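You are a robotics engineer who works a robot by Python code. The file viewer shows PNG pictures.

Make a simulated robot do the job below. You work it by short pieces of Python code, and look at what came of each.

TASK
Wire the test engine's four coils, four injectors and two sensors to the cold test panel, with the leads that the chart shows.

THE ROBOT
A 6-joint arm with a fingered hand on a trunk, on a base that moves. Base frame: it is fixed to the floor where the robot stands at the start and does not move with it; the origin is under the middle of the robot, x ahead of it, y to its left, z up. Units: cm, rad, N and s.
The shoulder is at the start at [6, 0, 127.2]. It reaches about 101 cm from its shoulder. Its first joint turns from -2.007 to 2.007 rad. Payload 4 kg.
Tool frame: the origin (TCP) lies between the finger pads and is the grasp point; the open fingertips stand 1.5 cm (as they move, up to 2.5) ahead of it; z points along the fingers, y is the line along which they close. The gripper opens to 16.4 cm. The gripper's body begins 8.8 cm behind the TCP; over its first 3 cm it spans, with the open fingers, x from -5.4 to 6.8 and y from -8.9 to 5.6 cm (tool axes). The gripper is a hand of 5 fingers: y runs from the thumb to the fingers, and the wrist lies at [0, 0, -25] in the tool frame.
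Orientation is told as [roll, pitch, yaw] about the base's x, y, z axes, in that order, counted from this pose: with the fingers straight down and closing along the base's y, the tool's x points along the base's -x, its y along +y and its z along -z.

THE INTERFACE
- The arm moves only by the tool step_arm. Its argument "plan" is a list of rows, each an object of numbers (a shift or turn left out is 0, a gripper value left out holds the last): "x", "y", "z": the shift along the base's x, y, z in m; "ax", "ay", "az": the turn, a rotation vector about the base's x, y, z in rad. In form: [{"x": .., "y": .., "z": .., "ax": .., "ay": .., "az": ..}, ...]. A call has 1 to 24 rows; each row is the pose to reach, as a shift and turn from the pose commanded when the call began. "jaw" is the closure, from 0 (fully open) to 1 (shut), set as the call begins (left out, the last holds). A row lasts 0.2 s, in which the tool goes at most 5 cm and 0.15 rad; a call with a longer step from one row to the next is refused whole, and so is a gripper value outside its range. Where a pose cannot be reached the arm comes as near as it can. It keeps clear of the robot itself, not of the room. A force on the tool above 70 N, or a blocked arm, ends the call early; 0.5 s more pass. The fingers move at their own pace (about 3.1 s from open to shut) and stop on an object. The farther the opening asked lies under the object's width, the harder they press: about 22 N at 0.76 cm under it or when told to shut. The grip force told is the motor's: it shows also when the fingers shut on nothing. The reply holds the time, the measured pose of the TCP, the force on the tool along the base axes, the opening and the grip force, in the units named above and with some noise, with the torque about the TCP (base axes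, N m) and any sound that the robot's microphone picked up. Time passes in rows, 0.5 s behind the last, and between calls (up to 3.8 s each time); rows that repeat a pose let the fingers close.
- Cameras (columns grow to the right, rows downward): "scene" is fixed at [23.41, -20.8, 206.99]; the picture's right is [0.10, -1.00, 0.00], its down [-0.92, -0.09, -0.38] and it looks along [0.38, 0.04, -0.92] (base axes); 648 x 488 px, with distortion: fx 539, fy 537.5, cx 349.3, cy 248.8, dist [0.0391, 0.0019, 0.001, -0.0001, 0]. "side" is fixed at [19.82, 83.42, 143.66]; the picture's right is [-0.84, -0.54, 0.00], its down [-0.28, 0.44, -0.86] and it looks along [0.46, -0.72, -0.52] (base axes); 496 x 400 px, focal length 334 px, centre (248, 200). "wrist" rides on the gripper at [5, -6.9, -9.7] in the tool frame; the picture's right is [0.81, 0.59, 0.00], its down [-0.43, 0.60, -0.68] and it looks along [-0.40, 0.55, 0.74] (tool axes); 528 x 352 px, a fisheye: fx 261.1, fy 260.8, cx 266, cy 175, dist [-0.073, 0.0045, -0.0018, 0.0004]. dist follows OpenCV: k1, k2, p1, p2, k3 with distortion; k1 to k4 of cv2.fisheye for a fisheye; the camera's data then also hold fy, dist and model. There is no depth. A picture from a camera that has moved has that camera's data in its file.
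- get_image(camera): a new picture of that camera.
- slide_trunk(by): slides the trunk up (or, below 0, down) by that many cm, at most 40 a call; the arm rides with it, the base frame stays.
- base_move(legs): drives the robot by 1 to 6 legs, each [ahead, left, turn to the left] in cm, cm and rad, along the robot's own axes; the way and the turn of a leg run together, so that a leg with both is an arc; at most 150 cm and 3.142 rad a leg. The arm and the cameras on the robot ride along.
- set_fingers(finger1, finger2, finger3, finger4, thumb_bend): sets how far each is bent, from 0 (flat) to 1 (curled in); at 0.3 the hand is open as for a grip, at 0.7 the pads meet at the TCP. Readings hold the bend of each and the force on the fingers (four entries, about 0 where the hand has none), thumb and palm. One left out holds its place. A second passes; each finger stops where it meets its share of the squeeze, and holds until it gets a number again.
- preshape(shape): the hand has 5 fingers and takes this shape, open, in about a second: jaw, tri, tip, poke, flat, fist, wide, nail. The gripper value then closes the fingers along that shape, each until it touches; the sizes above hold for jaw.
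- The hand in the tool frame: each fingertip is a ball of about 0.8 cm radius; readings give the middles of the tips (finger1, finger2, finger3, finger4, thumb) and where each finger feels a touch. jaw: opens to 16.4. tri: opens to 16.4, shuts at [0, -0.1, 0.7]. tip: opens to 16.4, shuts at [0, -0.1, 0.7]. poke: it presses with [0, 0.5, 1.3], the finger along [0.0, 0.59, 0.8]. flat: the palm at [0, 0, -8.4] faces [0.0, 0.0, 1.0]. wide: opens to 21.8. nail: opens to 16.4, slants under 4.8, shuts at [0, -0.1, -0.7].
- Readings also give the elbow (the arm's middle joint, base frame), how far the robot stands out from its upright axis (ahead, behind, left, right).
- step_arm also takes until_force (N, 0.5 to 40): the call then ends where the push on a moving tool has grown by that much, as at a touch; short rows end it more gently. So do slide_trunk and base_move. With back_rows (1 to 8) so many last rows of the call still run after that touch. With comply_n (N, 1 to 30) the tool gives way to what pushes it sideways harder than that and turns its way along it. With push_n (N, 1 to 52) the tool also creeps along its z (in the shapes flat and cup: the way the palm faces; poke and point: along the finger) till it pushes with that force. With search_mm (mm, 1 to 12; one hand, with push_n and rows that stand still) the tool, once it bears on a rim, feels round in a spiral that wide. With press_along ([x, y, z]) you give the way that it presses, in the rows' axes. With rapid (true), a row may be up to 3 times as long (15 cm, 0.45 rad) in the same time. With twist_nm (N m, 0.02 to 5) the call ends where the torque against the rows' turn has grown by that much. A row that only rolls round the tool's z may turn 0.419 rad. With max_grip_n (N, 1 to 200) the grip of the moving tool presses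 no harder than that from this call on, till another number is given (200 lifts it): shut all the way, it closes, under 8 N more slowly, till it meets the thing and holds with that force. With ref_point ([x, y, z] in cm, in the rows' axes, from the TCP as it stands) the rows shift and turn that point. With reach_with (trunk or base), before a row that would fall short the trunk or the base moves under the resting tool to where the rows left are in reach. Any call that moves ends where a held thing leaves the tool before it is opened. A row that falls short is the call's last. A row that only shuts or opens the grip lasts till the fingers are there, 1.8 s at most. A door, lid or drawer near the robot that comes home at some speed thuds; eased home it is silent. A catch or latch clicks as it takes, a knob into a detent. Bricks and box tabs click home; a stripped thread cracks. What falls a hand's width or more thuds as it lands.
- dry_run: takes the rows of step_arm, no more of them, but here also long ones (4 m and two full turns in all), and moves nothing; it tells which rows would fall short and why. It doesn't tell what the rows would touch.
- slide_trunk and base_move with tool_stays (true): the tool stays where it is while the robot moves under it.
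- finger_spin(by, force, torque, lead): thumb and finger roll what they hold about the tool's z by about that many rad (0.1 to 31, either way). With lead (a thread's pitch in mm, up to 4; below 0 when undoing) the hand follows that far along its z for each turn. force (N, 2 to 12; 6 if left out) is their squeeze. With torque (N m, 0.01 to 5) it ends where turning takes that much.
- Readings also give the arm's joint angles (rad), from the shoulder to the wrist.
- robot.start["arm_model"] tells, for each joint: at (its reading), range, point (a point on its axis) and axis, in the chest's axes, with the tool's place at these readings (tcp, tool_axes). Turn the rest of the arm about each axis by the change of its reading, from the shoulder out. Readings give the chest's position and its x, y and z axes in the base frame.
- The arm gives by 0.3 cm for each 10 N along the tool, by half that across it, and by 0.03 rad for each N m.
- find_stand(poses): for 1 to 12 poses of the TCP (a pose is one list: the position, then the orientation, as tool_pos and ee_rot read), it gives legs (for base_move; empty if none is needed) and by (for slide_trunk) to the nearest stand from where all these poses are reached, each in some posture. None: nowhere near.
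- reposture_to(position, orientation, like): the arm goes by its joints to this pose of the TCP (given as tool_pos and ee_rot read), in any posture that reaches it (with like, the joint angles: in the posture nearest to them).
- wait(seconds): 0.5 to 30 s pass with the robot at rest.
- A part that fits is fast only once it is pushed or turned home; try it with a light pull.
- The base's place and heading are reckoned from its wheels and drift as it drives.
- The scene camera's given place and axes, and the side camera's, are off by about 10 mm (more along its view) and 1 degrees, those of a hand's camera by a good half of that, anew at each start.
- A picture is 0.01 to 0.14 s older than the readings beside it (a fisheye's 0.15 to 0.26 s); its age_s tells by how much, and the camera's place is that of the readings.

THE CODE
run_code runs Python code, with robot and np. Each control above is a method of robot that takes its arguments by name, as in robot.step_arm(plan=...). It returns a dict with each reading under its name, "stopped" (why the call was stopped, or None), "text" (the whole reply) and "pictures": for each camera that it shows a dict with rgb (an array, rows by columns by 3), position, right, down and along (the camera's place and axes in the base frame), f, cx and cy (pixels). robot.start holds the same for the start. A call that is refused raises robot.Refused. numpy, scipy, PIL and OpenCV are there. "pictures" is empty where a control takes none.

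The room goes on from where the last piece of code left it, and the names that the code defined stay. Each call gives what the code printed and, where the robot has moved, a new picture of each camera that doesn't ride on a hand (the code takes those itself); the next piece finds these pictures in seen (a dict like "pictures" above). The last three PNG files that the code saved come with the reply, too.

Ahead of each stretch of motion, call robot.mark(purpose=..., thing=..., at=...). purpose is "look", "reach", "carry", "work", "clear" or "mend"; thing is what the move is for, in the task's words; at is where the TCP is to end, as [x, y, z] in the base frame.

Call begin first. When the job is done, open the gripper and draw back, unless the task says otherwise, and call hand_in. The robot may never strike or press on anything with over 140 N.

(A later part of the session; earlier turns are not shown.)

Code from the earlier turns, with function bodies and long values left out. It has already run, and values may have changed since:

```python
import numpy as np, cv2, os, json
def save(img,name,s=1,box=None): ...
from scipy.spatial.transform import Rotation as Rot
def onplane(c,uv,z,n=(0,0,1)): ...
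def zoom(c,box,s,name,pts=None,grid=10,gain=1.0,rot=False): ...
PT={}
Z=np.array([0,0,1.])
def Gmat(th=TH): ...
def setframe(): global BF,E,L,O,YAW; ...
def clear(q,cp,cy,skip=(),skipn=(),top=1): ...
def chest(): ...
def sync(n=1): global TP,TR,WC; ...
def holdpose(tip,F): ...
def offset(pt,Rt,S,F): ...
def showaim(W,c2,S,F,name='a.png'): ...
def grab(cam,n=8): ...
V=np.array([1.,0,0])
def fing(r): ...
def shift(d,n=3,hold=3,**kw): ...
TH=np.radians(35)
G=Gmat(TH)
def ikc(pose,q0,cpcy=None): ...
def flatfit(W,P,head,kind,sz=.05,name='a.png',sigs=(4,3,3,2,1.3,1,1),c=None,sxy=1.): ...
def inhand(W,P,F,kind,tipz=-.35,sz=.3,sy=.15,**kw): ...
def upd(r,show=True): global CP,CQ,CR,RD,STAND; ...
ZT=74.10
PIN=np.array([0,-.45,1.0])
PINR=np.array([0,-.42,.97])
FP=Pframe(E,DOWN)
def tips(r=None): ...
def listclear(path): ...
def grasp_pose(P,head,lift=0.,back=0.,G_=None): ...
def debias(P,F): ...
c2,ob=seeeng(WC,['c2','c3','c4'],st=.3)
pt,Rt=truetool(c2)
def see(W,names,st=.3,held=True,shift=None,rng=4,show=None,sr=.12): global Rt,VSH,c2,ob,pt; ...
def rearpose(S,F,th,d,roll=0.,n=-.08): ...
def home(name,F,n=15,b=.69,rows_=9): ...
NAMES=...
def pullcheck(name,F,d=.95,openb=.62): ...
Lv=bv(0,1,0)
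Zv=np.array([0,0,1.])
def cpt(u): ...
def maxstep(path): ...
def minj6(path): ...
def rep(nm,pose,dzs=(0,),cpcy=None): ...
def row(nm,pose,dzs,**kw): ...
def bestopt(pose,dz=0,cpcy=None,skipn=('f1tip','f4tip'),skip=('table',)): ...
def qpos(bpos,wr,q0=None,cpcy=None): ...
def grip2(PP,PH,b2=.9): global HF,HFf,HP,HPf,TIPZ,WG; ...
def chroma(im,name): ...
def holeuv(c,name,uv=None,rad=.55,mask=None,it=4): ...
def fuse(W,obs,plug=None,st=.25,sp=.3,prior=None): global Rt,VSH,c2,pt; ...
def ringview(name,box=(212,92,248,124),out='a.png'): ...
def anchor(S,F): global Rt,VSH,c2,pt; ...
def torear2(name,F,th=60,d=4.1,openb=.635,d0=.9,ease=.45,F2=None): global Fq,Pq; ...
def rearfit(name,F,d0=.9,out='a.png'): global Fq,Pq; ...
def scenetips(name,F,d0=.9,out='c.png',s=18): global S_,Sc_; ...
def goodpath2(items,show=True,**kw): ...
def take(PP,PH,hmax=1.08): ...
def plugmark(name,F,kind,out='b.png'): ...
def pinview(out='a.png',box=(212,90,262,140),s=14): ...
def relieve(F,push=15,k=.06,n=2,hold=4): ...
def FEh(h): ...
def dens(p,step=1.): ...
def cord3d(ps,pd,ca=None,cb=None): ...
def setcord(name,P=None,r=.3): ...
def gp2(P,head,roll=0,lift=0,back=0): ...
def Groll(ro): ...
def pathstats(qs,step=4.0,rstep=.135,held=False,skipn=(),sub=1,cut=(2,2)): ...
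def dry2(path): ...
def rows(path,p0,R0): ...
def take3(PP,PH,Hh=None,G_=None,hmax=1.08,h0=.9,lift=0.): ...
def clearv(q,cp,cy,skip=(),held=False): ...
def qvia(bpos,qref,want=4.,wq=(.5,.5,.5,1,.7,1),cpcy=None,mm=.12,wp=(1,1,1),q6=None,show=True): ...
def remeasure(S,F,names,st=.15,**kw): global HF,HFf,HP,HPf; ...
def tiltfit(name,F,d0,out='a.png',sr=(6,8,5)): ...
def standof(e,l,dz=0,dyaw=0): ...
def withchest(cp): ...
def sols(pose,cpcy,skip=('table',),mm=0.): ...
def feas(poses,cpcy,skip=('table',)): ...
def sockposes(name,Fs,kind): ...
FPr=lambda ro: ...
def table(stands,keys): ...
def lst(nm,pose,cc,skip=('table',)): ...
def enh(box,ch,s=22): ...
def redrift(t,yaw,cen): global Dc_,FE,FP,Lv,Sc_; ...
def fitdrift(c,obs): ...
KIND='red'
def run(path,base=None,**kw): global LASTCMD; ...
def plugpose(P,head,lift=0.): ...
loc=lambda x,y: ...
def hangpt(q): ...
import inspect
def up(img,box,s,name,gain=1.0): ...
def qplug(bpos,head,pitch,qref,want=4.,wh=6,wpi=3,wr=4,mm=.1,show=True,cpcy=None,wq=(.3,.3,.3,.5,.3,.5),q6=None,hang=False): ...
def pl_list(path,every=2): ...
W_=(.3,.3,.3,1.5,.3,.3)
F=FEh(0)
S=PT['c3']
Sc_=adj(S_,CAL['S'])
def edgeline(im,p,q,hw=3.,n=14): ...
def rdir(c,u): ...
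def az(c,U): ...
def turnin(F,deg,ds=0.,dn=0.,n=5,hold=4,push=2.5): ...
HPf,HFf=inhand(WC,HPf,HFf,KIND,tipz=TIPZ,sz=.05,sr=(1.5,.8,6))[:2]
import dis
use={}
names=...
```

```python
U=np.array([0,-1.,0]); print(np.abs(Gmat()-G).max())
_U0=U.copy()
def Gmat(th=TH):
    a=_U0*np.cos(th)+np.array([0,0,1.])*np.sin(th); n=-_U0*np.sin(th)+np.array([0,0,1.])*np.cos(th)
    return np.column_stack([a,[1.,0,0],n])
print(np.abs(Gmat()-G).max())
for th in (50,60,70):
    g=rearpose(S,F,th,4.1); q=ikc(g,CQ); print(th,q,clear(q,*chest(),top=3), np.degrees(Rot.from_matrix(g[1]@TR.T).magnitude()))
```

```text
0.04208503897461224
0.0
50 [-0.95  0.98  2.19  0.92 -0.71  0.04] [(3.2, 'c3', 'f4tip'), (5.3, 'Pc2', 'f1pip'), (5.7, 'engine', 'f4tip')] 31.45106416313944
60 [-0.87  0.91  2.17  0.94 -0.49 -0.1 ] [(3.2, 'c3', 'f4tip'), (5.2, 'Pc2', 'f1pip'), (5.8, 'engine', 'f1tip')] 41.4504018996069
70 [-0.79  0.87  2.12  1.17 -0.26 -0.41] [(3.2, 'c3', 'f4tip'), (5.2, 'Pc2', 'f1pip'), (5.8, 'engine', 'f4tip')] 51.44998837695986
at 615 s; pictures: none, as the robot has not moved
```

```python
print(V)
torear2('c3',F,th=60,d=4.1,openb=.635,d0=.85); v=rearfit('c3',F,.85)
```

```text
[1. 0. 0.]
t=615.7 q [-1.18  1.38  1.98  1.11 -1.34  0.2 ] stop:  ['touch: [[1.02, -0.1, 0.38], -, -, [-0.91, -0.24, 0.4], -]']
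   bend 0.68 0.68 f1 [ 1.52 -0.04  0.71] f4 [-1.44 -0.18  0.72] forces [8.1, 0.1, 0.0, 7.9, 0.0, 0.0] F bench [-0.8  0.3  0.4]
   bench [-23.85  -5.83  99.2 ]
t=616.9 q [-1.18  1.38  1.98  1.11 -1.34  0.2 ] stop:  
   bend 0.63 0.63 f1 [ 2.11 -0.66  0.9 ] f4 [-2.16 -0.69  1.08] forces [0.0, 0.1, 0.0, 0.0, 0.0, 0.1] F bench [-0.1  0.1  0. ]
   fused view shift [-0.05 -0.21  0.15] sd [0.1 0.1 0.1] res []
rows 6 margin 0.20 dq 0.16 q end [-0.87  0.91  2.17  0.95 -0.49 -0.1 ] min clear [(1.6, 'c3', 'f4tip', 0), (2.1, 'c3', 'f4tip', 1)] end (3.0, 'c3', 'f4tip', 5)
t=618.6 q [-0.88  0.91  2.17  0.96 -0.48 -0.11] stop:  
   err [-0.04 -0.08  0.12] [-0.17  0.06 -0.03] bench [-23.34  -5.77 101.65]
   bend 0.63 0.63 f1 [ 2.11 -0.66  0.9 ] f4 [-2.08 -0.66  1.  ] forces [0.0, 0.0, 0.0, 0.0, 0.1, 0.1] F bench [-0.1 -0.3 -0.4]
   fused view shift [-0.05 -0.21  0.15] sd [0.1 0.1 0.1] res []
   plug from nominal [-0.32 -0.05 -0.25] angles [-2.56, 2.09, 4.03] cost 20 closed tips from the plug's back [-0.86  0.07  0.16]
at 619 s; pictures: scene, side, a.png
```

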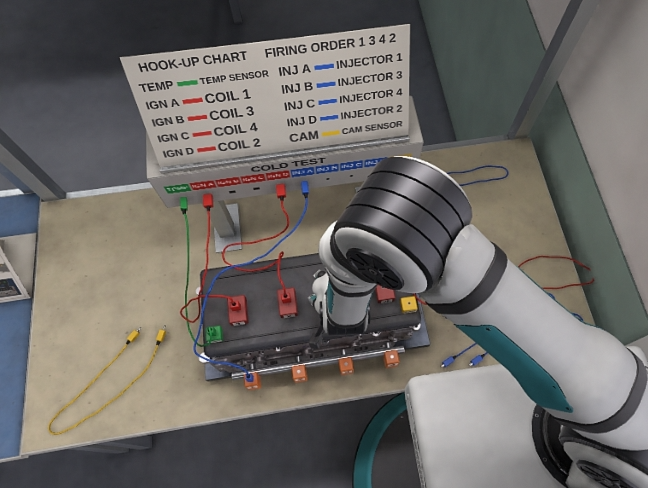

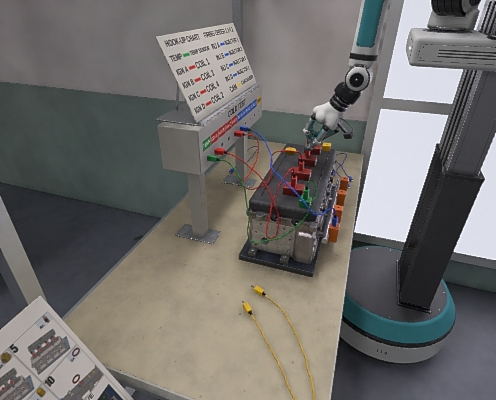

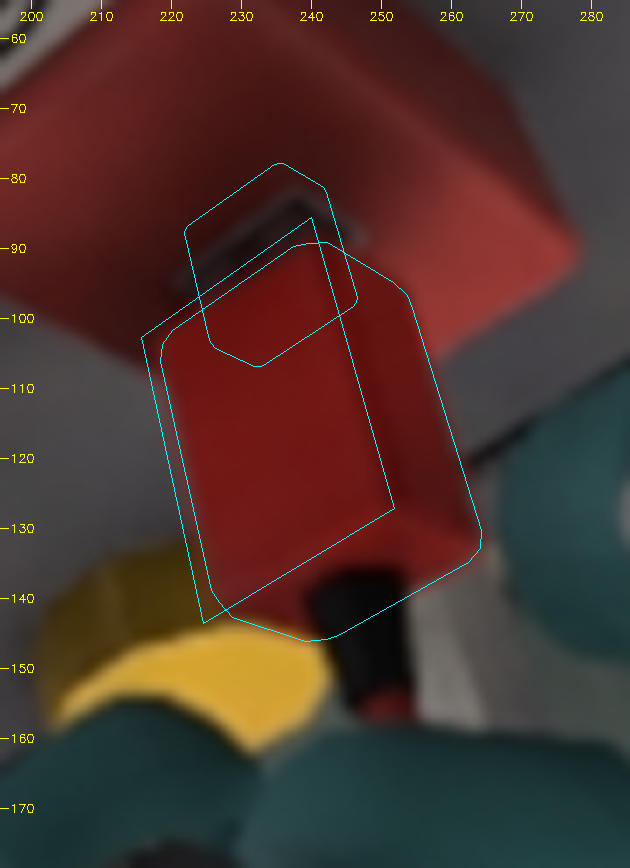

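```python
ok=home('c3',F,n=18,b=.695); print(ok); sync(8); zoom(WC,(190,60,290,180),8,'a.png',gain=1.3)
```

```text
t=619.9 q [-0.88  0.91  2.17  0.96 -0.48 -0.11] stop:  ['touch: [[0.32, -0.36, 0.86], -, -, [-0.13, -0.47, 0.93], -]']
   bend 0.68 0.7 f1 [ 1.08 -0.3   1.01] f4 [-0.82 -0.18  0.93] forces [0.8, 0.0, 0.0, 0.8, 0.0, 0.0] F bench [ 0.1 -0.1  0.1]
t=622.2 q [-0.88  0.94  2.15  0.94 -0.5  -0.08] stop:  ['touch: [[0.55, -0.34, 1.31], -, -, [-0.63, -0.41, 1.4], -]', 'heard: snap']
   bend 0.7 0.7 f1 [ 0.84 -0.1   0.8 ] f4 [-1.   -0.08  0.86] forces [10.2, 0.1, 0.0, 8.8, 0.1, 0.0] F bench [-0.9 -0.3 11.6]
   end force [-15.9   0.5  -1.4]
True
at 622 s; pictures: scene, side, a.png
```

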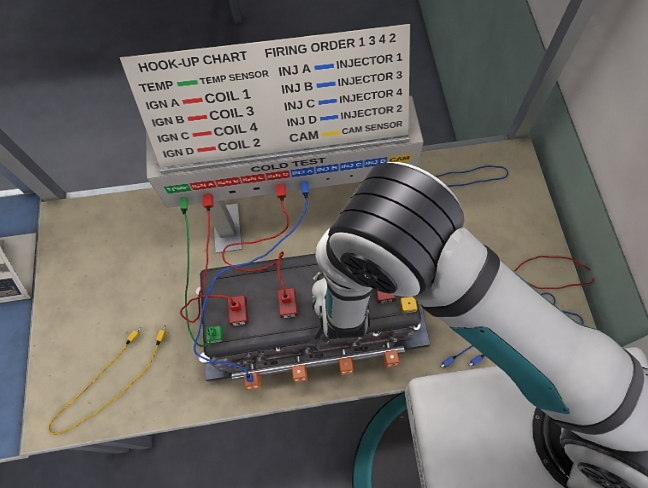

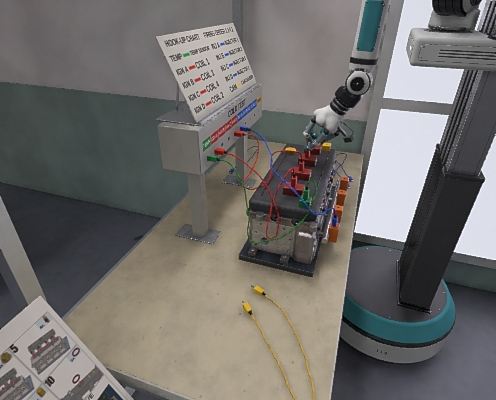

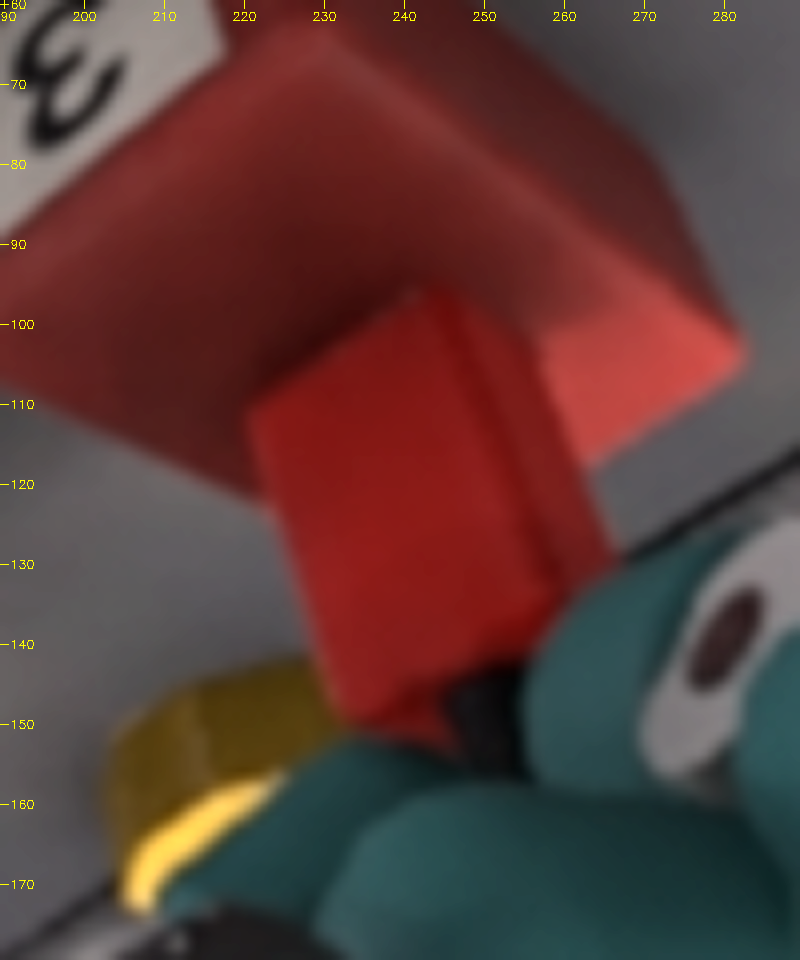

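```python
Wp=pullcheck('c3',F,d=1.1); zoom(WC,(190,60,290,180),6,'b.png',gain=1.3)
PP,PH=flatfit(None,onplane(Sc_,(438,259),ZT+.65),YAW+3,'red',c=Sc_,name='a.png')
for dh in (-20,-14,-8,0,8,14,20,26):
    lst('hand %+d'%(PH-YAW+dh),grasp_pose(PP,PH+dh,0),chest())
```

```text
t=623.7 q [-0.88  0.92  2.16  0.95 -0.49 -0.1 ] stop: stopped in row 5: the held thing left the tool; the commanded pose is now t 
   bend 0.69 0.69 f1 [ 1.05 -0.12  0.97] f4 [-0.91 -0.26  0.96] forces [0.1, 0.0, 0.0, 0.1, 0.1, 0.1] F bench [-0.4  0.7 -0. ]
   bench [-23.1   -5.72 101.01]
   pull 0.0 N
t=624.7 q [-0.88  0.93  2.16  0.95 -0.49 -0.1 ] stop:  
   bend 0.62 0.62 f1 [ 2.34 -0.73  0.98] f4 [-2.31 -0.62  0.98] forces [0.1, 0.0, 0.0, 0.0, 0.1, 0.0] F bench [-0.1  0.1  0.1]
flat: bench [-11.11 -34.36  74.75] head 17.5 (bench 3.8) moved [-0.12  0.01  0.    0.81] sd [0.06 0.04 0.05 1.47] cost 36
hand -16   0.06 [-0.12  1.7   1.57 -2.8   0.73  0.07] cl 0.7 sum -2.7
hand -10   
hand -4    
hand +3    
hand +11   -0.00 [ 0.11  1.7   1.57  2.86  0.73 -0.06] cl 3.4 sum 2.8
hand +17   0.14 [ 0.16  1.7   1.56  2.73  0.71 -0.08] cl 3.6 sum 2.6
hand +23   0.28 [ 0.2   1.7   1.53  2.58  0.69 -0.08] cl 3.9 sum 2.5
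hand +29   0.43 [ 0.23  1.7   1.51  2.44  0.66 -0.07] cl 4.2 sum 2.4
at 625 s; pictures: scene, side, b.png, a.png
```

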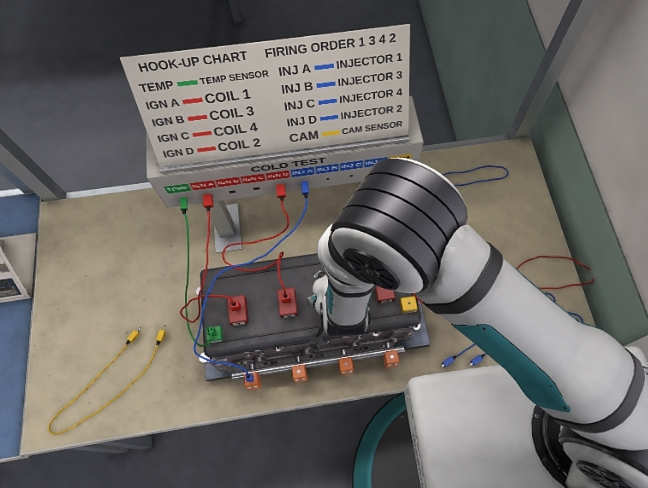

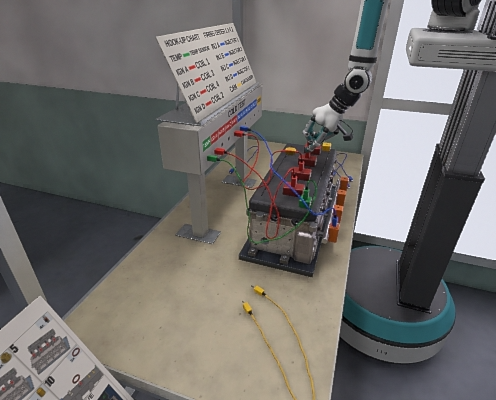

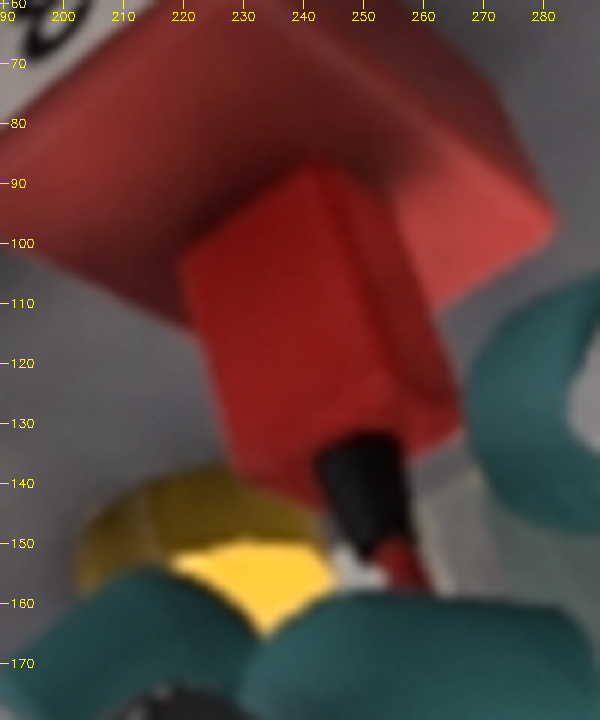

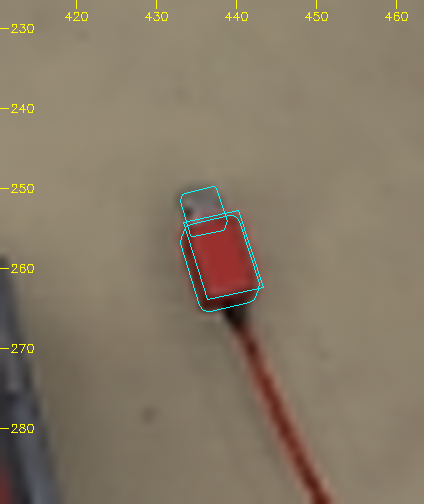

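```python
setcord('red3',dens(np.array([[-23,-6,100],[-22,-6.5,105],[-20,-11,106],[-20,-18,102],[-22,-23.5,95],[-24,-28,85],[-24,-34,76]],float),2.))
Hh=YAW+15.5; gG=grasp_pose(PP,Hh,4,2); qG=ikc(gG,[.15,1.65,1.6,2.77,.72,-.07]); print(qG,clear(qG,*chest(),top=3))
g1=(TP-E*3.5+Zv*2,TR); q1=ikc(g1,CQ); print(q1,clear(q1,*chest(),top=3))
q2=qvia((-26,-20,110),q1*.55+qG*.45,want=6,q6=None)
q3=qvia((-16,-37,96),q1*.15+qG*.85,want=5,q6=.3)
path=goodpath2([q1,q2,q3,qG])
if path: listclear(path)
```

```text
[ 0.16  1.59  1.74  2.78  0.78 -0.11] [(2.7, 'red3~22', 'f3pp'), (3.0, 'red3~21', 'f3pp'), (3.1, 'red3~23', 'f3pip')]
[-0.95  0.86  2.24  0.99 -0.5  -0.06] [(2.2, 'Pc3', 'f4tip'), (2.8, 'red3~1', 'f3dip'), (2.8, 'red3~2', 'f3pip')]
   via [-26. -20. 110.] [-0.25  0.53  2.45  1.62  0.21 -0.11] (5.9, 'red3~7', 'f1tip') plug dir [-0.2   0.9  -0.39] from i1 42
   via [-16. -37.  96.] [ 0.25  1.08  2.15  2.51  0.58 -0.1 ] (9.5, 'red3~13', 'f4pip') plug dir [ 0.9   0.44 -0.09] from i1 57
rows 30 margin 0.08 dq 0.16 q end [ 0.16  1.59  1.74  2.78  0.78 -0.11] min clear [(0.8, 'Pc3', 'f4tip', 0), (2.0, 'Pc3', 'f1tip', 1)] end (2.7, 'red3~22', 'f3pp', 29)
   way [[-25, -6, 102], [-27, -11, 106], [-28, -16, 107], [-28, -18, 108], [-26, -20, 110], [-23, -23, 110], [-20, -27, 108], [-18, -32, 104], [-16, -37, 96], [-14, -37, 85]] min|j6| 0.029 dry True
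0 [-25.  -6. 102.] [-0.92  0.9   2.2   0.96 -0.5  -0.07] [(0.8, 'Pc3', 'f4tip'), (0.9, 'red3~2', 'f3pip')]
2 [-27.  -9. 105.] [-0.89  0.77  2.32  1.11 -0.44 -0.06] [(2.4, 'Pc3', 'f1tip'), (3.1, 'red3~1', 'f1tip')]
4 [-27. -13. 106.] [-0.77  0.69  2.37  1.21 -0.31 -0.07] [(4.3, 'red3~3', 'f1tip'), (4.6, 'red3~2', 'f1tip')]
6 [-28. -16. 107.] [-0.64  0.63  2.4   1.3  -0.17 -0.07] [(5.4, 'red3~4', 'f1tip'), (5.5, 'red3~3', 'f1dip')]
8 [-28. -17. 108.] [-0.51  0.59  2.42  1.34 -0.04 -0.04] [(5.9, 'red3~6', 'f1tip'), (6.1, 'red3~4', 'f1dip')]
10 [-27. -19. 109.] [-0.38  0.56  2.44  1.51  0.09 -0.12] [(5.8, 'red3~6', 'f1tip'), (6.0, 'red3~7', 'f1tip')]
12 [-26. -20. 110.] [-0.26  0.54  2.44  1.61  0.2  -0.11] [(5.8, 'red3~7', 'f1tip'), (5.9, 'red3~6', 'f1tip')]
14 [-24. -22. 110.] [-0.16  0.55  2.44  1.74  0.28 -0.11] [(6.0, 'red3~7', 'f1tip'), (6.1, 'red3~8', 'f1tip')]
16 [-22. -24. 109.] [-0.06  0.6   2.41  1.87  0.33 -0.11] [(6.7, 'red3~9', 'f4tip'), (6.8, 'red3~8', 'f1tip')]
18 [-20. -27. 108.] [ 0.04  0.67  2.38  2.01  0.38 -0.11] [(6.7, 'red3~10', 'f4tip'), (6.7, 'red3~9', 'f4tip')]
20 [-19. -31. 105.] [ 0.13  0.77  2.33  2.16  0.43 -0.11] [(7.6, 'red3~11', 'f4tip'), (7.9, 'red3~10', 'f4tip')]
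22 [-17. -34. 102.] [ 0.21  0.89  2.26  2.31  0.49 -0.1 ] [(9.0, 'red3~13', 'f4tip'), (9.1, 'red3~12', 'f4tip')]
24 [-16. -37.  96.] [ 0.25  1.07  2.15  2.5   0.58 -0.1 ] [(9.6, 'red3~13', 'f4pip'), (9.7, 'red3~14', 'f4dip')]
26 [-14. -37.  89.] [ 0.23  1.3   1.97  2.66  0.68 -0.11] [(7.6, 'elugs', 'f4pip'), (8.1, 'red3~19', 'f3pip')]
28 [-14. -36.  81.] [ 0.18  1.54  1.78  2.76  0.76 -0.11] [(3.8, 'red3~22', 'f3pip'), (3.9, 'red3~21', 'f3pp')]
at 625 s; pictures: scene, side
```

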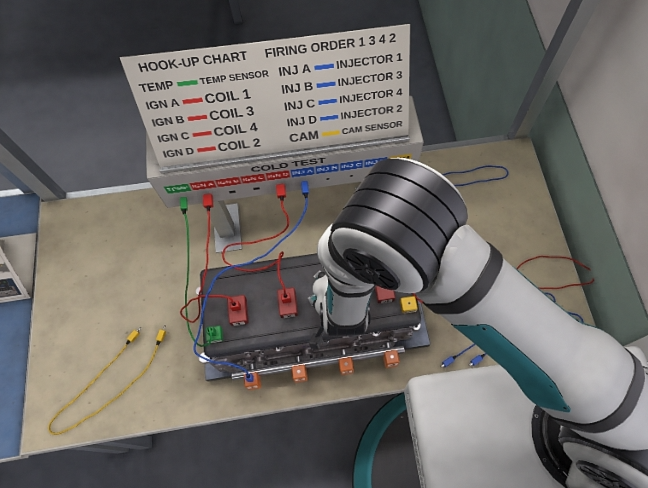

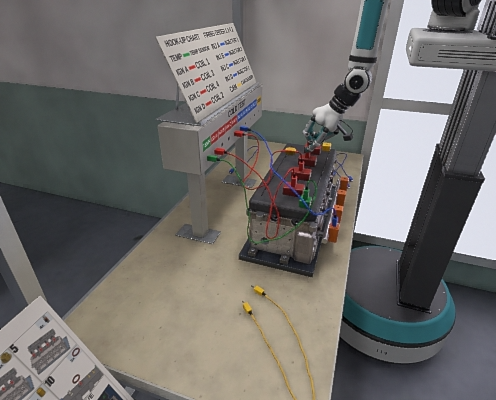

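```python
robot.mark(purpose='reach',thing='free plug of the red lead of coil 3',at=grasp_pose(PP,Hh)[0].round(1).tolist())
r=run(path); fing(r); sync(8)
PP,PH=flatfit(WC,PP,PH,'red'); save(WC['rgb'],'b.png',2)
```

```text
t=628.2 q [-0.17  0.54  2.44  1.73  0.27 -0.09] stop:  
t=631.7 q [ 0.16  1.57  1.76  2.79  0.79 -0.12] stop:  
   err [-0.14 -0.27  0.35] [-0.08  0.1  -0.26] bench [-14.72 -35.54  79.83]
   bend 0.62 0.62 f1 [ 2.34 -0.73  0.98] f4 [-2.31 -0.62  0.98] forces [0.0, 0.0, 0.1, 0.0, 0.0, 0.0] F bench [ 0.1  0.5 -0.2]
flat: bench [-11.33 -34.24  74.65] head 17.0 (bench 3.3) moved [-0.24  0.07 -0.1  -0.5 ] sd [0.01 0.02 0.04 0.21] cost 25
at 632 s; pictures: scene, side, a.png, b.png
```

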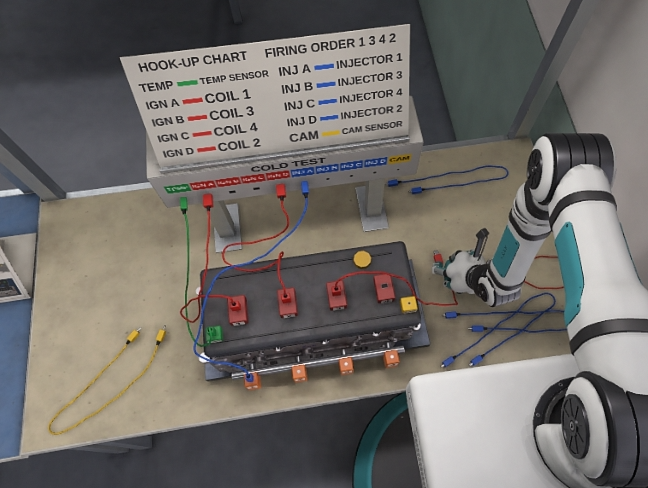

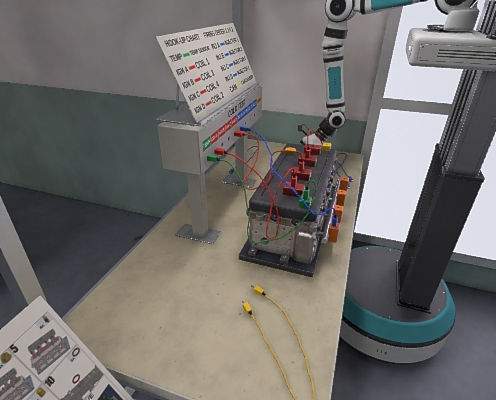

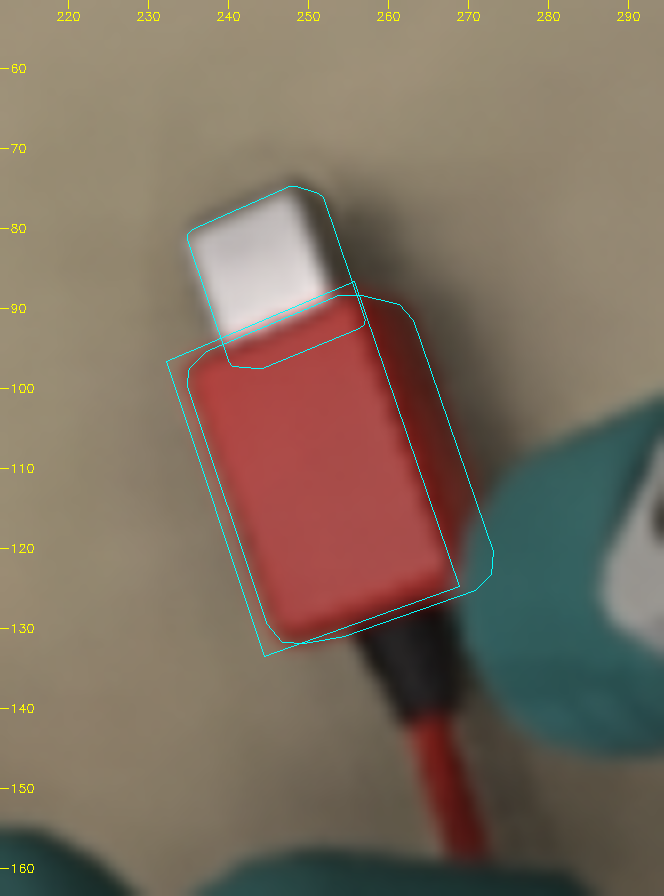

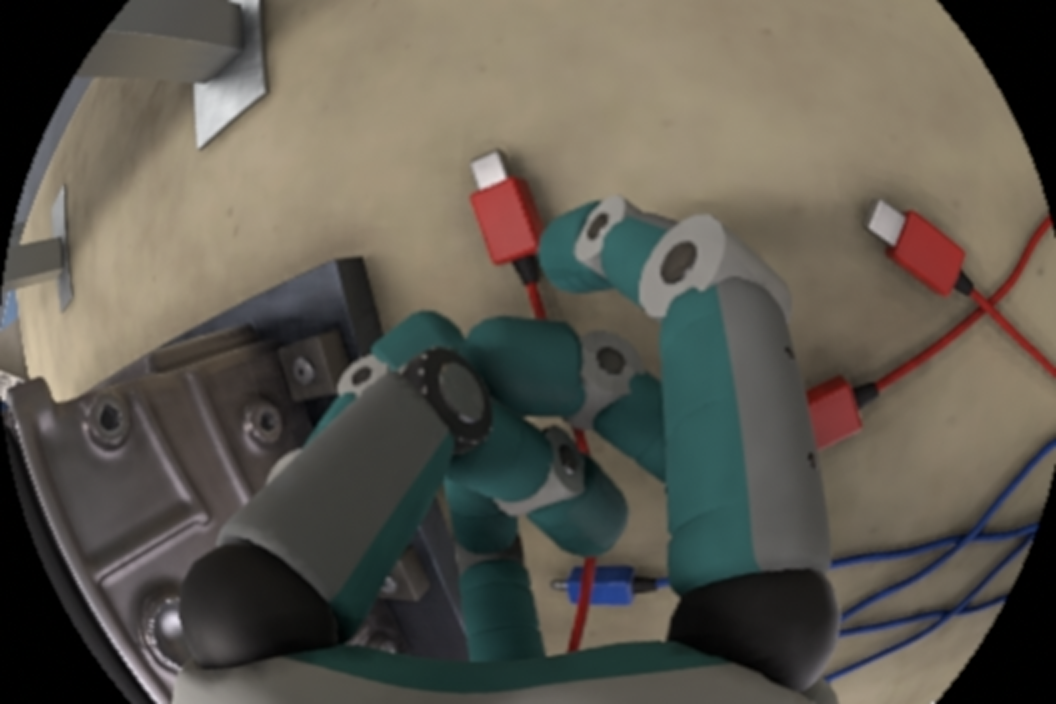

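```python
KIND='red'; XG=-.6
PP,PH=take3(PP,PH,YAW+14.5)
```

```text
t=633.2 q [ 0.12  1.7   1.57  2.81  0.73 -0.08] stop:  
   err [ 0.07  0.   -0.28] [-0.24  0.18  0.39] bench [-12.75 -34.64  75.2 ]
   bend 0.62 0.62 f1 [ 2.34 -0.73  0.98] f4 [-2.31 -0.62  0.98] forces [0.0, 0.0, 0.0, 0.0, 0.1, 0.0] F bench [-0.1 -0.4 -0.2]
flat: bench [-11.37 -34.4   74.62] head 17.4 (bench 3.7) moved [-0.01 -0.17 -0.13  0.41] sd [0.   0.02 0.04 0.21] cost 31
   tips in plug frame [[0.2, 2.22, -0.19], [-0.79, -2.33, -0.12]] over bench [0.72 0.64]
t=634.2 q [ 0.12  1.7   1.57  2.81  0.73 -0.08] stop:  ['touch: [[0.91, -0.45, 0.66], -, -, [-0.97, -0.2, 0.54], -]']
   bend 0.67 0.67 f1 [ 1.49 -0.36  0.81] f4 [-1.64 -0.34  0.85] forces [5.5, 0.0, 0.0, 5.6, 0.0, 0.1] F bench [ 0.3 -0.   0.6]
t=635.1 q [ 0.12  1.7   1.57  2.81  0.73 -0.07] stop:  ['touch: [[1.01, -0.44, 0.55], -, -, [-1.05, -0.31, 0.55], -]']
   bend 0.67 0.67 f1 [ 1.42 -0.23  0.84] f4 [-1.5  -0.4   0.93] forces [7.2, 0.0, 0.0, 7.5, 0.0, 0.1] F bench [ 0.9 -0.   1. ]
   tips over bench [0.58 0.6 ] TIPZ 0.06
in hand: shift [0.24 0.11 0.14] roll,pitch,yaw [-1.5 -5.4  7.7] sd [0.01, 0.03, 0.06, 1.08, 0.59, 0.39] cost 30 co [-0.31, -0.55] tips [[-0.35, 1.37, -0.07], [-0.55, -1.55, -0.17]]
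at 635 s; pictures: scene, side, a.png
```

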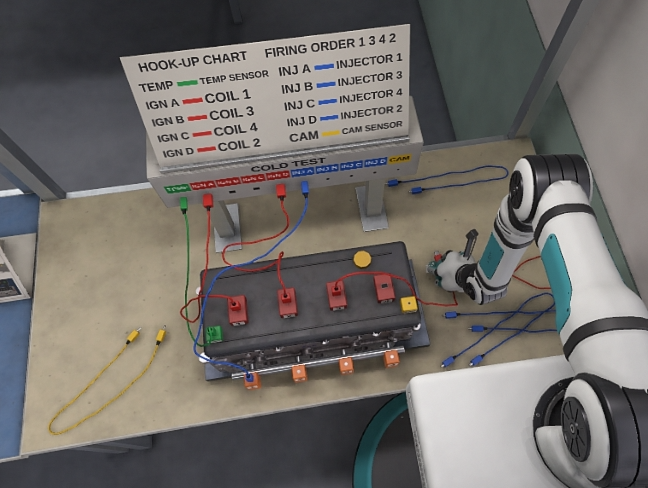

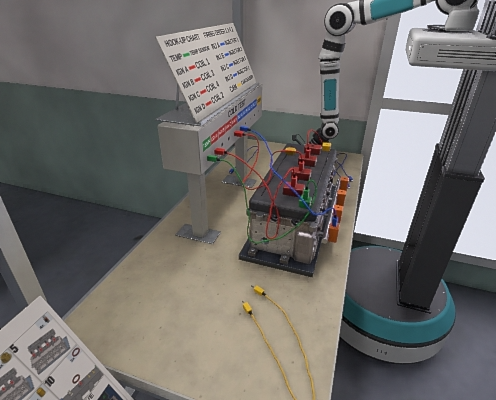

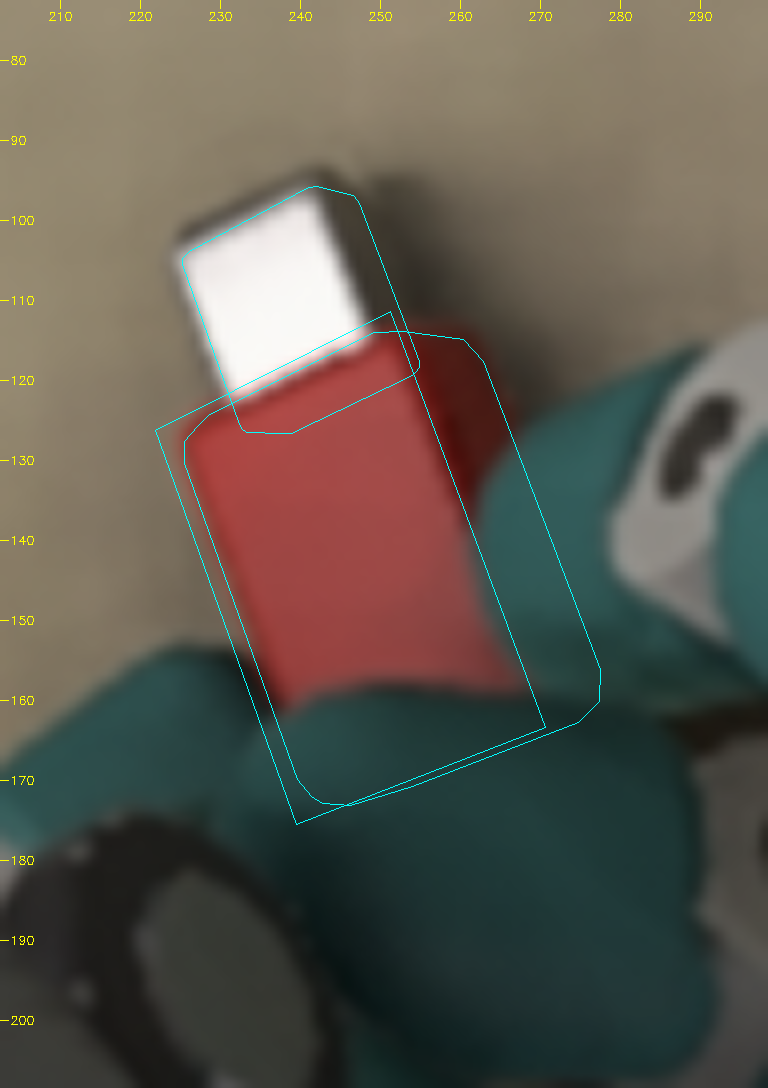

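```python
setcord('red3'); S=PT['IGNB']; F=FP
gE=holdpose(S-1.6*F[:,0],F); lst('IGNB',gE,chest())
qE=ikc(gE,[-.87,1.19,1.24,2.09,-.53,1.75]); qE0=ikc(holdpose(S-4.5*F[:,0]+Zv*1.5,F),qE)
q1=ikc((TP+Zv*5,TR),CQ)
q2=qplug((-14,-33,103),12,0,[.15,.9,2.1,2.5,.5,.2],wq=W_,wh=2,wr=1,wpi=2)
q3=qplug((-14,-16,123),5,0,[-.3,.4,2.2,2.2,0,1.],wq=W_,wh=1,wr=1,wpi=2)
q4=qplug((-11,6,116),0,0,(q3*.3+qE*.7),wq=W_,wh=1,wr=1,wpi=2)
path=goodpath2([q1,q2,q3,q4,qE0,qE])
if path: pl_list(path)
```

```text
IGNB       0.99 [-0.87  1.12  1.43 -1.42  0.42 -1.13] cl 1.0 sum -2.6 | 0.99 [-0.87  1.12  1.43  1.72 -0.42  2.01] cl 1.0 sum 3.7
   via [-14. -33. 103.] [0.18 0.92 2.27 2.52 0.69 0.09] (10.6, 'engine', 'f4tip') head 13 pitch -1 roll -5 hang [-20.  -34.3 102.3]
   via [-14. -16. 123.] [-0.31  0.27  2.39  2.22  0.17  0.93] (12.8, 'ch1', 'f1tip') head 13 pitch -5 roll -7 hang [-20.  -17.3 122.4]
   via [-11.   6. 116.] [-0.87  0.75  1.81  1.86 -0.46  1.88] (8.8, 'panel', 'f1tip') head -1 pitch -2 roll 4 hang [-17.1   6.2 115.3]
rows 26 margin 0.06 dq 0.25 q end [-0.87  1.12  1.43  1.72 -0.42  2.01] min clear [(1.0, 'PIGNA', 'f4dip', 25), (1.0, 'PIGNA', 'f4tip', 24)] end (1.0, 'PIGNA', 'f4dip', 25)
   way [[-13, -35, 77], [-13, -35, 85], [-15, -34, 93], [-15, -33, 100], [-12, -32, 107], [-10, -29, 114], [-10, -23, 120], [-13, -17, 123], [-15, -11, 121], [-14, -3, 119], [-12, 4, 117], [-10, 10, 112], [-7, 13, 106]] min|j6| 0.075 dry True
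0 [-13. -35.  77.] [ 0.13  1.64  1.63  2.81  0.73 -0.08] h 7 p -3 r 0 [(2.1, 'table', 'f4tip'), (4.2, 'ebase', 'f4dip')]
2 [-13. -35.  85.] [ 0.14  1.42  1.86  2.78  0.74 -0.07] h 8 p -3 r -0 [(5.1, 'elugs', 'f4pip'), (6.7, 'engine', 'f4pip')]
4 [-15. -34.  93.] [ 0.16  1.21  2.08  2.67  0.72 -0.02] h 10 p -4 r -3 [(6.1, 'elugs', 'f4tip'), (6.8, 'engine', 'f4pip')]
6 [-15. -33. 100.] [0.18 0.99 2.24 2.55 0.7  0.06] h 12 p -2 r -5 [(8.9, 'engine', 'f4tip'), (10.1, 'elugs', 'f4tip')]
8 [-12. -32. 107.] [0.16 0.8  2.3  2.46 0.66 0.17] h 14 p 1 r -5 [(11.0, 'panel', 'f1tip'), (14.1, 'engine', 'f4tip')]
10 [-10. -29. 114.] [0.07 0.61 2.34 2.4  0.56 0.33] h 15 p 2 r -6 [(7.8, 'panel', 'f1tip'), (10.1, 'ch1', 'f1tip')]
12 [-10. -23. 120.] [-0.07  0.42  2.37  2.34  0.42  0.55] h 16 p 1 r -7 [(8.4, 'panel', 'f1tip'), (8.8, 'ch1', 'f1tip')]
14 [-13. -17. 123.] [-0.27  0.28  2.39  2.25  0.22  0.85] h 14 p -3 r -7 [(11.7, 'ch1', 'f1tip'), (12.5, 'panel', 'f1tip')]
16 [-15. -11. 121.] [-0.52  0.36  2.28  2.08 -0.07  1.29] h 8 p -11 r -1 [(13.6, 'panel', 'f1tip'), (14.1, 'ch1', 'f1tip')]
18 [-14.  -3. 119.] [-0.72  0.53  2.08  1.99 -0.31  1.58] h 3 p -9 r 4 [(11.7, 'panel', 'f1tip'), (12.4, 'blue1~21', 'f4tip')]
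20 [-12.   4. 117.] [-0.85  0.69  1.88  1.89 -0.45  1.82] h -1 p -4 r 5 [(9.6, 'panel', 'f1tip'), (10.6, 'blue1~18', 'f4tip')]
22 [-10.  10. 112.] [-0.89  0.89  1.69  1.76 -0.46  2.01] h -1 p -1 r 2 [(6.9, 'PIGND', 'f1tip'), (7.0, 'blue1~18', 'f1tip')]
24 [ -7.  13. 106.] [-0.89  1.09  1.48  1.7  -0.43  2.06] h 0 p 0 r -0 [(1.0, 'PIGNA', 'f4tip'), (1.9, 'blue1~17', 'f2pip')]
25 [ -5.  13. 106.] [-0.87  1.12  1.43  1.72 -0.42  2.01] h 0 p -0 r -0 [(1.0, 'PIGNA', 'f4dip'), (2.1, 'red1~0', 'f4tip')]
at 635 s; pictures: scene, side
```

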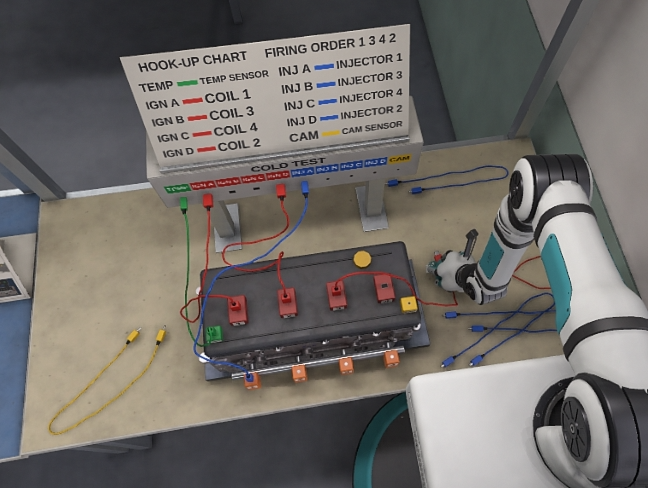

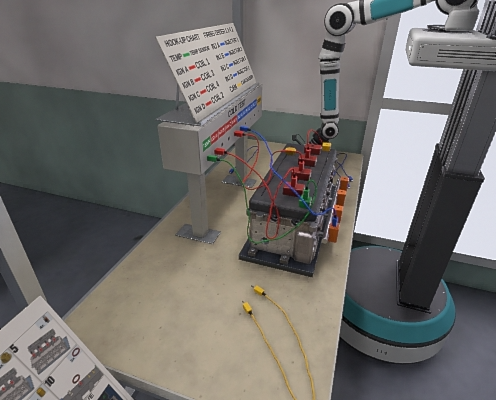

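```python
q2=qplug((-14,-34,106),12,0,[.15,.9,2.1,2.5,.5,.2],wq=W_,wh=2,wr=1,wpi=2)
q3=qplug((-14,-19,129),8,0,[-.3,.3,2.3,2.2,0.1,.9],wq=W_,wh=1,wr=1,wpi=2)
q4=qplug((-12,5,121),0,0,(q3*.35+qE*.65),wq=W_,wh=1,wr=1,wpi=2)
qE0=ikc(holdpose(S-4.5*F[:,0]+Zv*2.2-Lv*.5,F),qE)
path=goodpath2([q1,q2,q3,q4,qE0,qE])
if path and minj6(path)>.025:
    robot.mark(purpose='carry',thing='red plug to IGN B',at=holdpose(S+.9*F[:,0],F)[0].round(1).tolist())
    r=run(path); fing(r); sync(14)
    HPf,HFf=inhand(WC,HPf,HFf,KIND,tipz=TIPZ,sz=.08,sr=(2,6,6))[:2]; HP,HF=debias(HPf,HFf)
    see(WC,['IGNB','IGNC'],st=.4,shift=[0,0,0],rng=6,show='c.png'); o,a=offset(pt,Rt,S,F); showaim(WC,c2,S,F); save(WC['rgb'],'b.png',2)
```

```text
via [-14. -34. 106.] [0.19 0.82 2.32 2.51 0.66 0.09] (13.4, 'panel', 'f4tip') head 13 pitch -1 roll -3 hang [-20.  -35.2 105.3]
   via [-14. -19. 129.] [-0.3   0.07  2.45  2.2   0.05  0.94] (14.7, 'ch1', 'f1tip') head 10 pitch -1 roll -2 hang [-20.  -20.  128.3]
   via [-12.   5. 121.] [-0.86  0.6   1.91  1.88 -0.45  1.83] (11.1, 'ch1', 'f1tip') head -0 pitch -2 roll 2 hang [-18.1   5.  120.3]
rows 28 margin 0.06 dq 0.26 q end [-0.87  1.12  1.43  1.72 -0.42  2.01] min clear [(1.0, 'PIGNA', 'f4dip', 27), (1.3, 'PIGNA', 'f4tip', 26)] end (1.0, 'PIGNA', 'f4dip', 27)
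   way [[-13, -35, 77], [-13, -35, 89], [-15, -34, 101], [-12, -33, 112], [-10, -27, 122], [-14, -19, 129], [-14, -8, 126], [-13, 3, 122], [-10, 10, 113], [-5, 13, 106]] min|j6| 0.051 dry True
t=638.5 q [-0.09  0.22  2.44  2.35  0.29  0.56] stop:  ['touch: [[0.8, -0.24, 0.51], -, -, [-0.99, -0.21, 0.49], -]']
t=641.8 q [-0.86  1.11  1.43  1.71 -0.43  2.02] stop:  ['touch: [[0.9, -0.32, 0.46], -, -, [-0.92, -0.2, 0.54], -]']
   err [ 0.24  0.09 -0.03] [ 0.02 -0.34  0.01] bench [ -5.21  12.84 105.73]
   bend 0.68 0.67 f1 [ 1.42 -0.23  0.84] f4 [-1.42 -0.11  0.85] forces [7.1, 0.1, 0.0, 7.1, 0.0, 0.0] F bench [-0.   0.2  0.4]
in hand: shift [0.19 0.14 0.04] roll,pitch,yaw [-3.1 -3.5  5.8] sd [0.01, 0.02, 0.05, 0.81, 0.93, 0.5] cost 31 co [-0.23, -0.79] tips [[-0.33, 1.32, 0.05], [-0.71, -1.5, -0.01]]
view shift (bench) [ 0.28 -0.52 -0.01] rot [-0.01 -0.   -0.01] sd [0.03 0.04 0.07] res {'IGNB': [-0.0, -0.0], 'IGNC': [0.0, 0.0]}
   total view shift [ 0.28 -0.52 -0.01]
tip from socket (along,side,down) [-1.11  0.44 -0.16] angles [-1.6  2.3 -1.9]
at 642 s; pictures: scene, side, c.png, a.png, b.png
```

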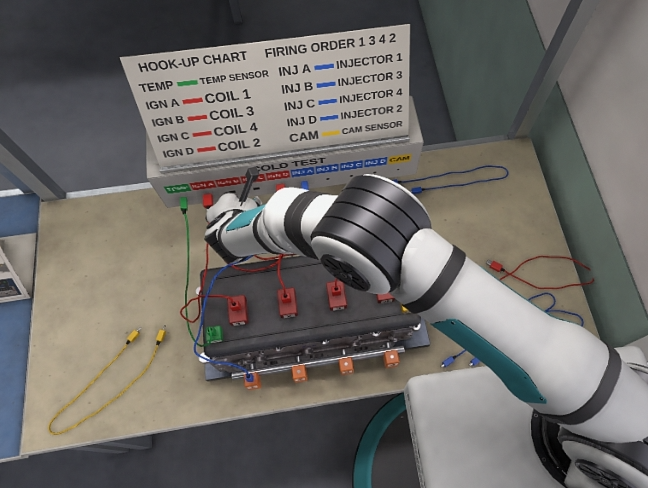

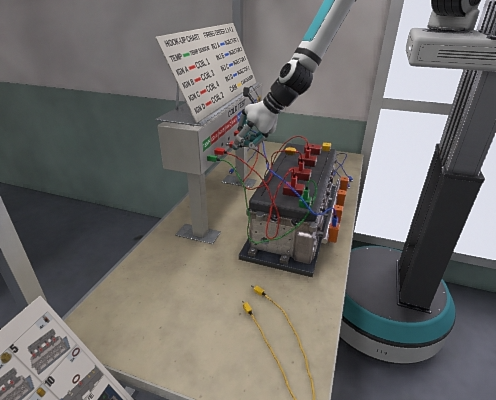

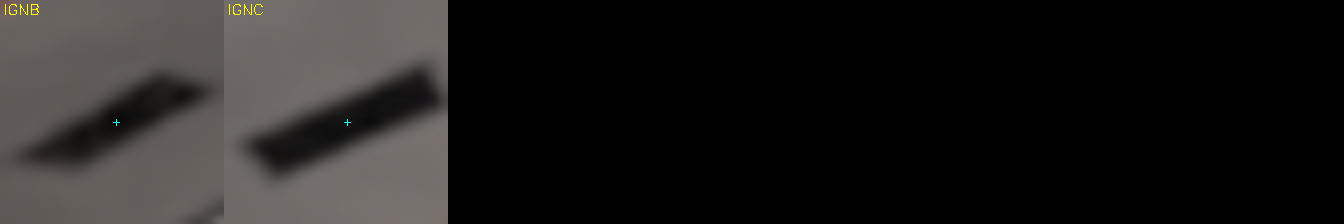

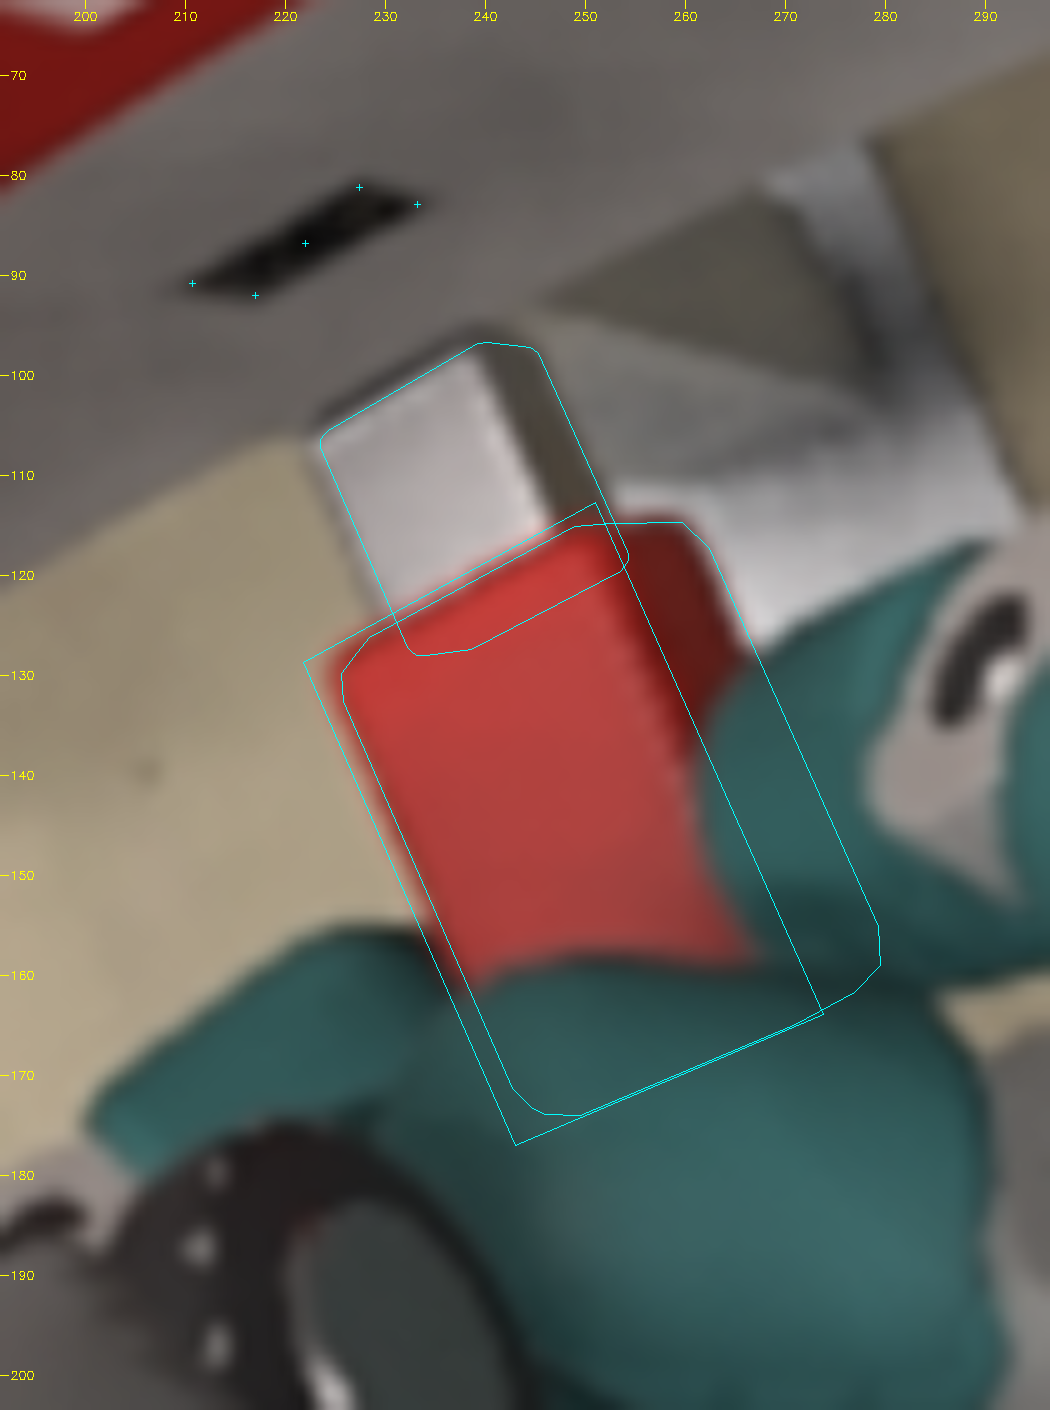

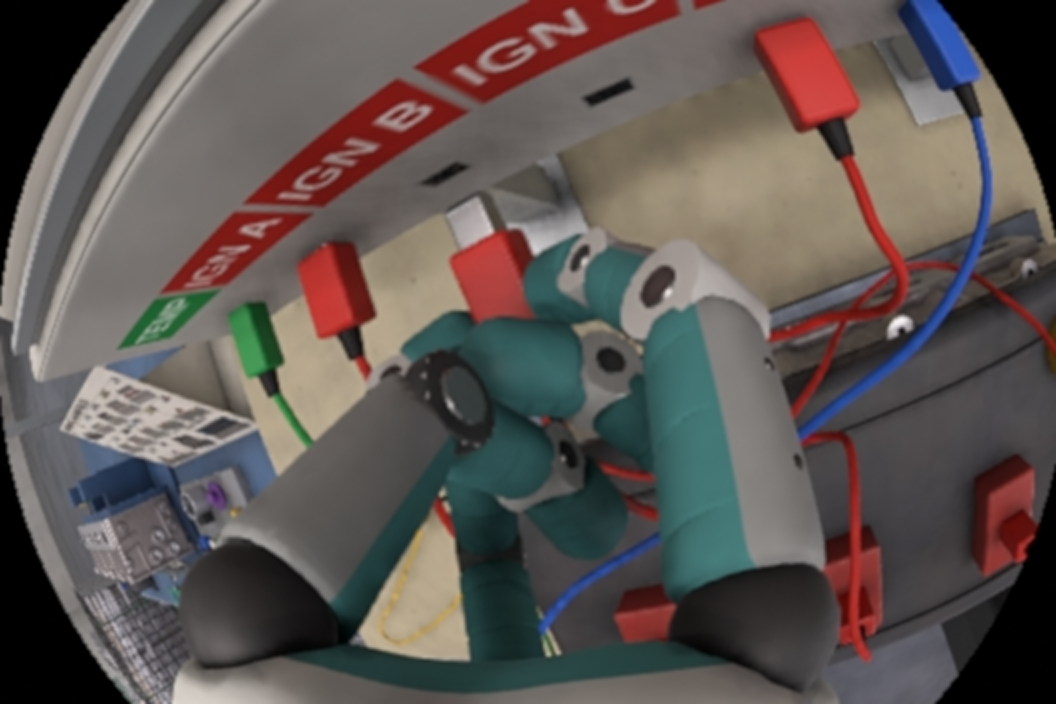

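```python
zoom(WC,(370,90,528,260),7,'b.png',gain=1.3)
D_=grab('side',24); zoom(D_,(200,100,350,250),7,'c.png',gain=1.3)
def sideturn(F):
    t_=tips(); ax_=(t_[0]-t_[1]); ax_/=np.linalg.norm(ax_); o=[]
    for w in (Rt@ax_,Rt@G[:,1],Rt@HF[:,1]): w=F.T@w; o.append(np.degrees(np.arctan2(w[2],w[1])))
    print('   turn about the axis by tips line / nominal grip / picture fit',np.round(o,1))
sideturn(F)
```

```text
turn about the axis by tips line / nominal grip / picture fit [-2.2 -0.5 -1.6]
at 642 s; pictures: b.png, c.png
```

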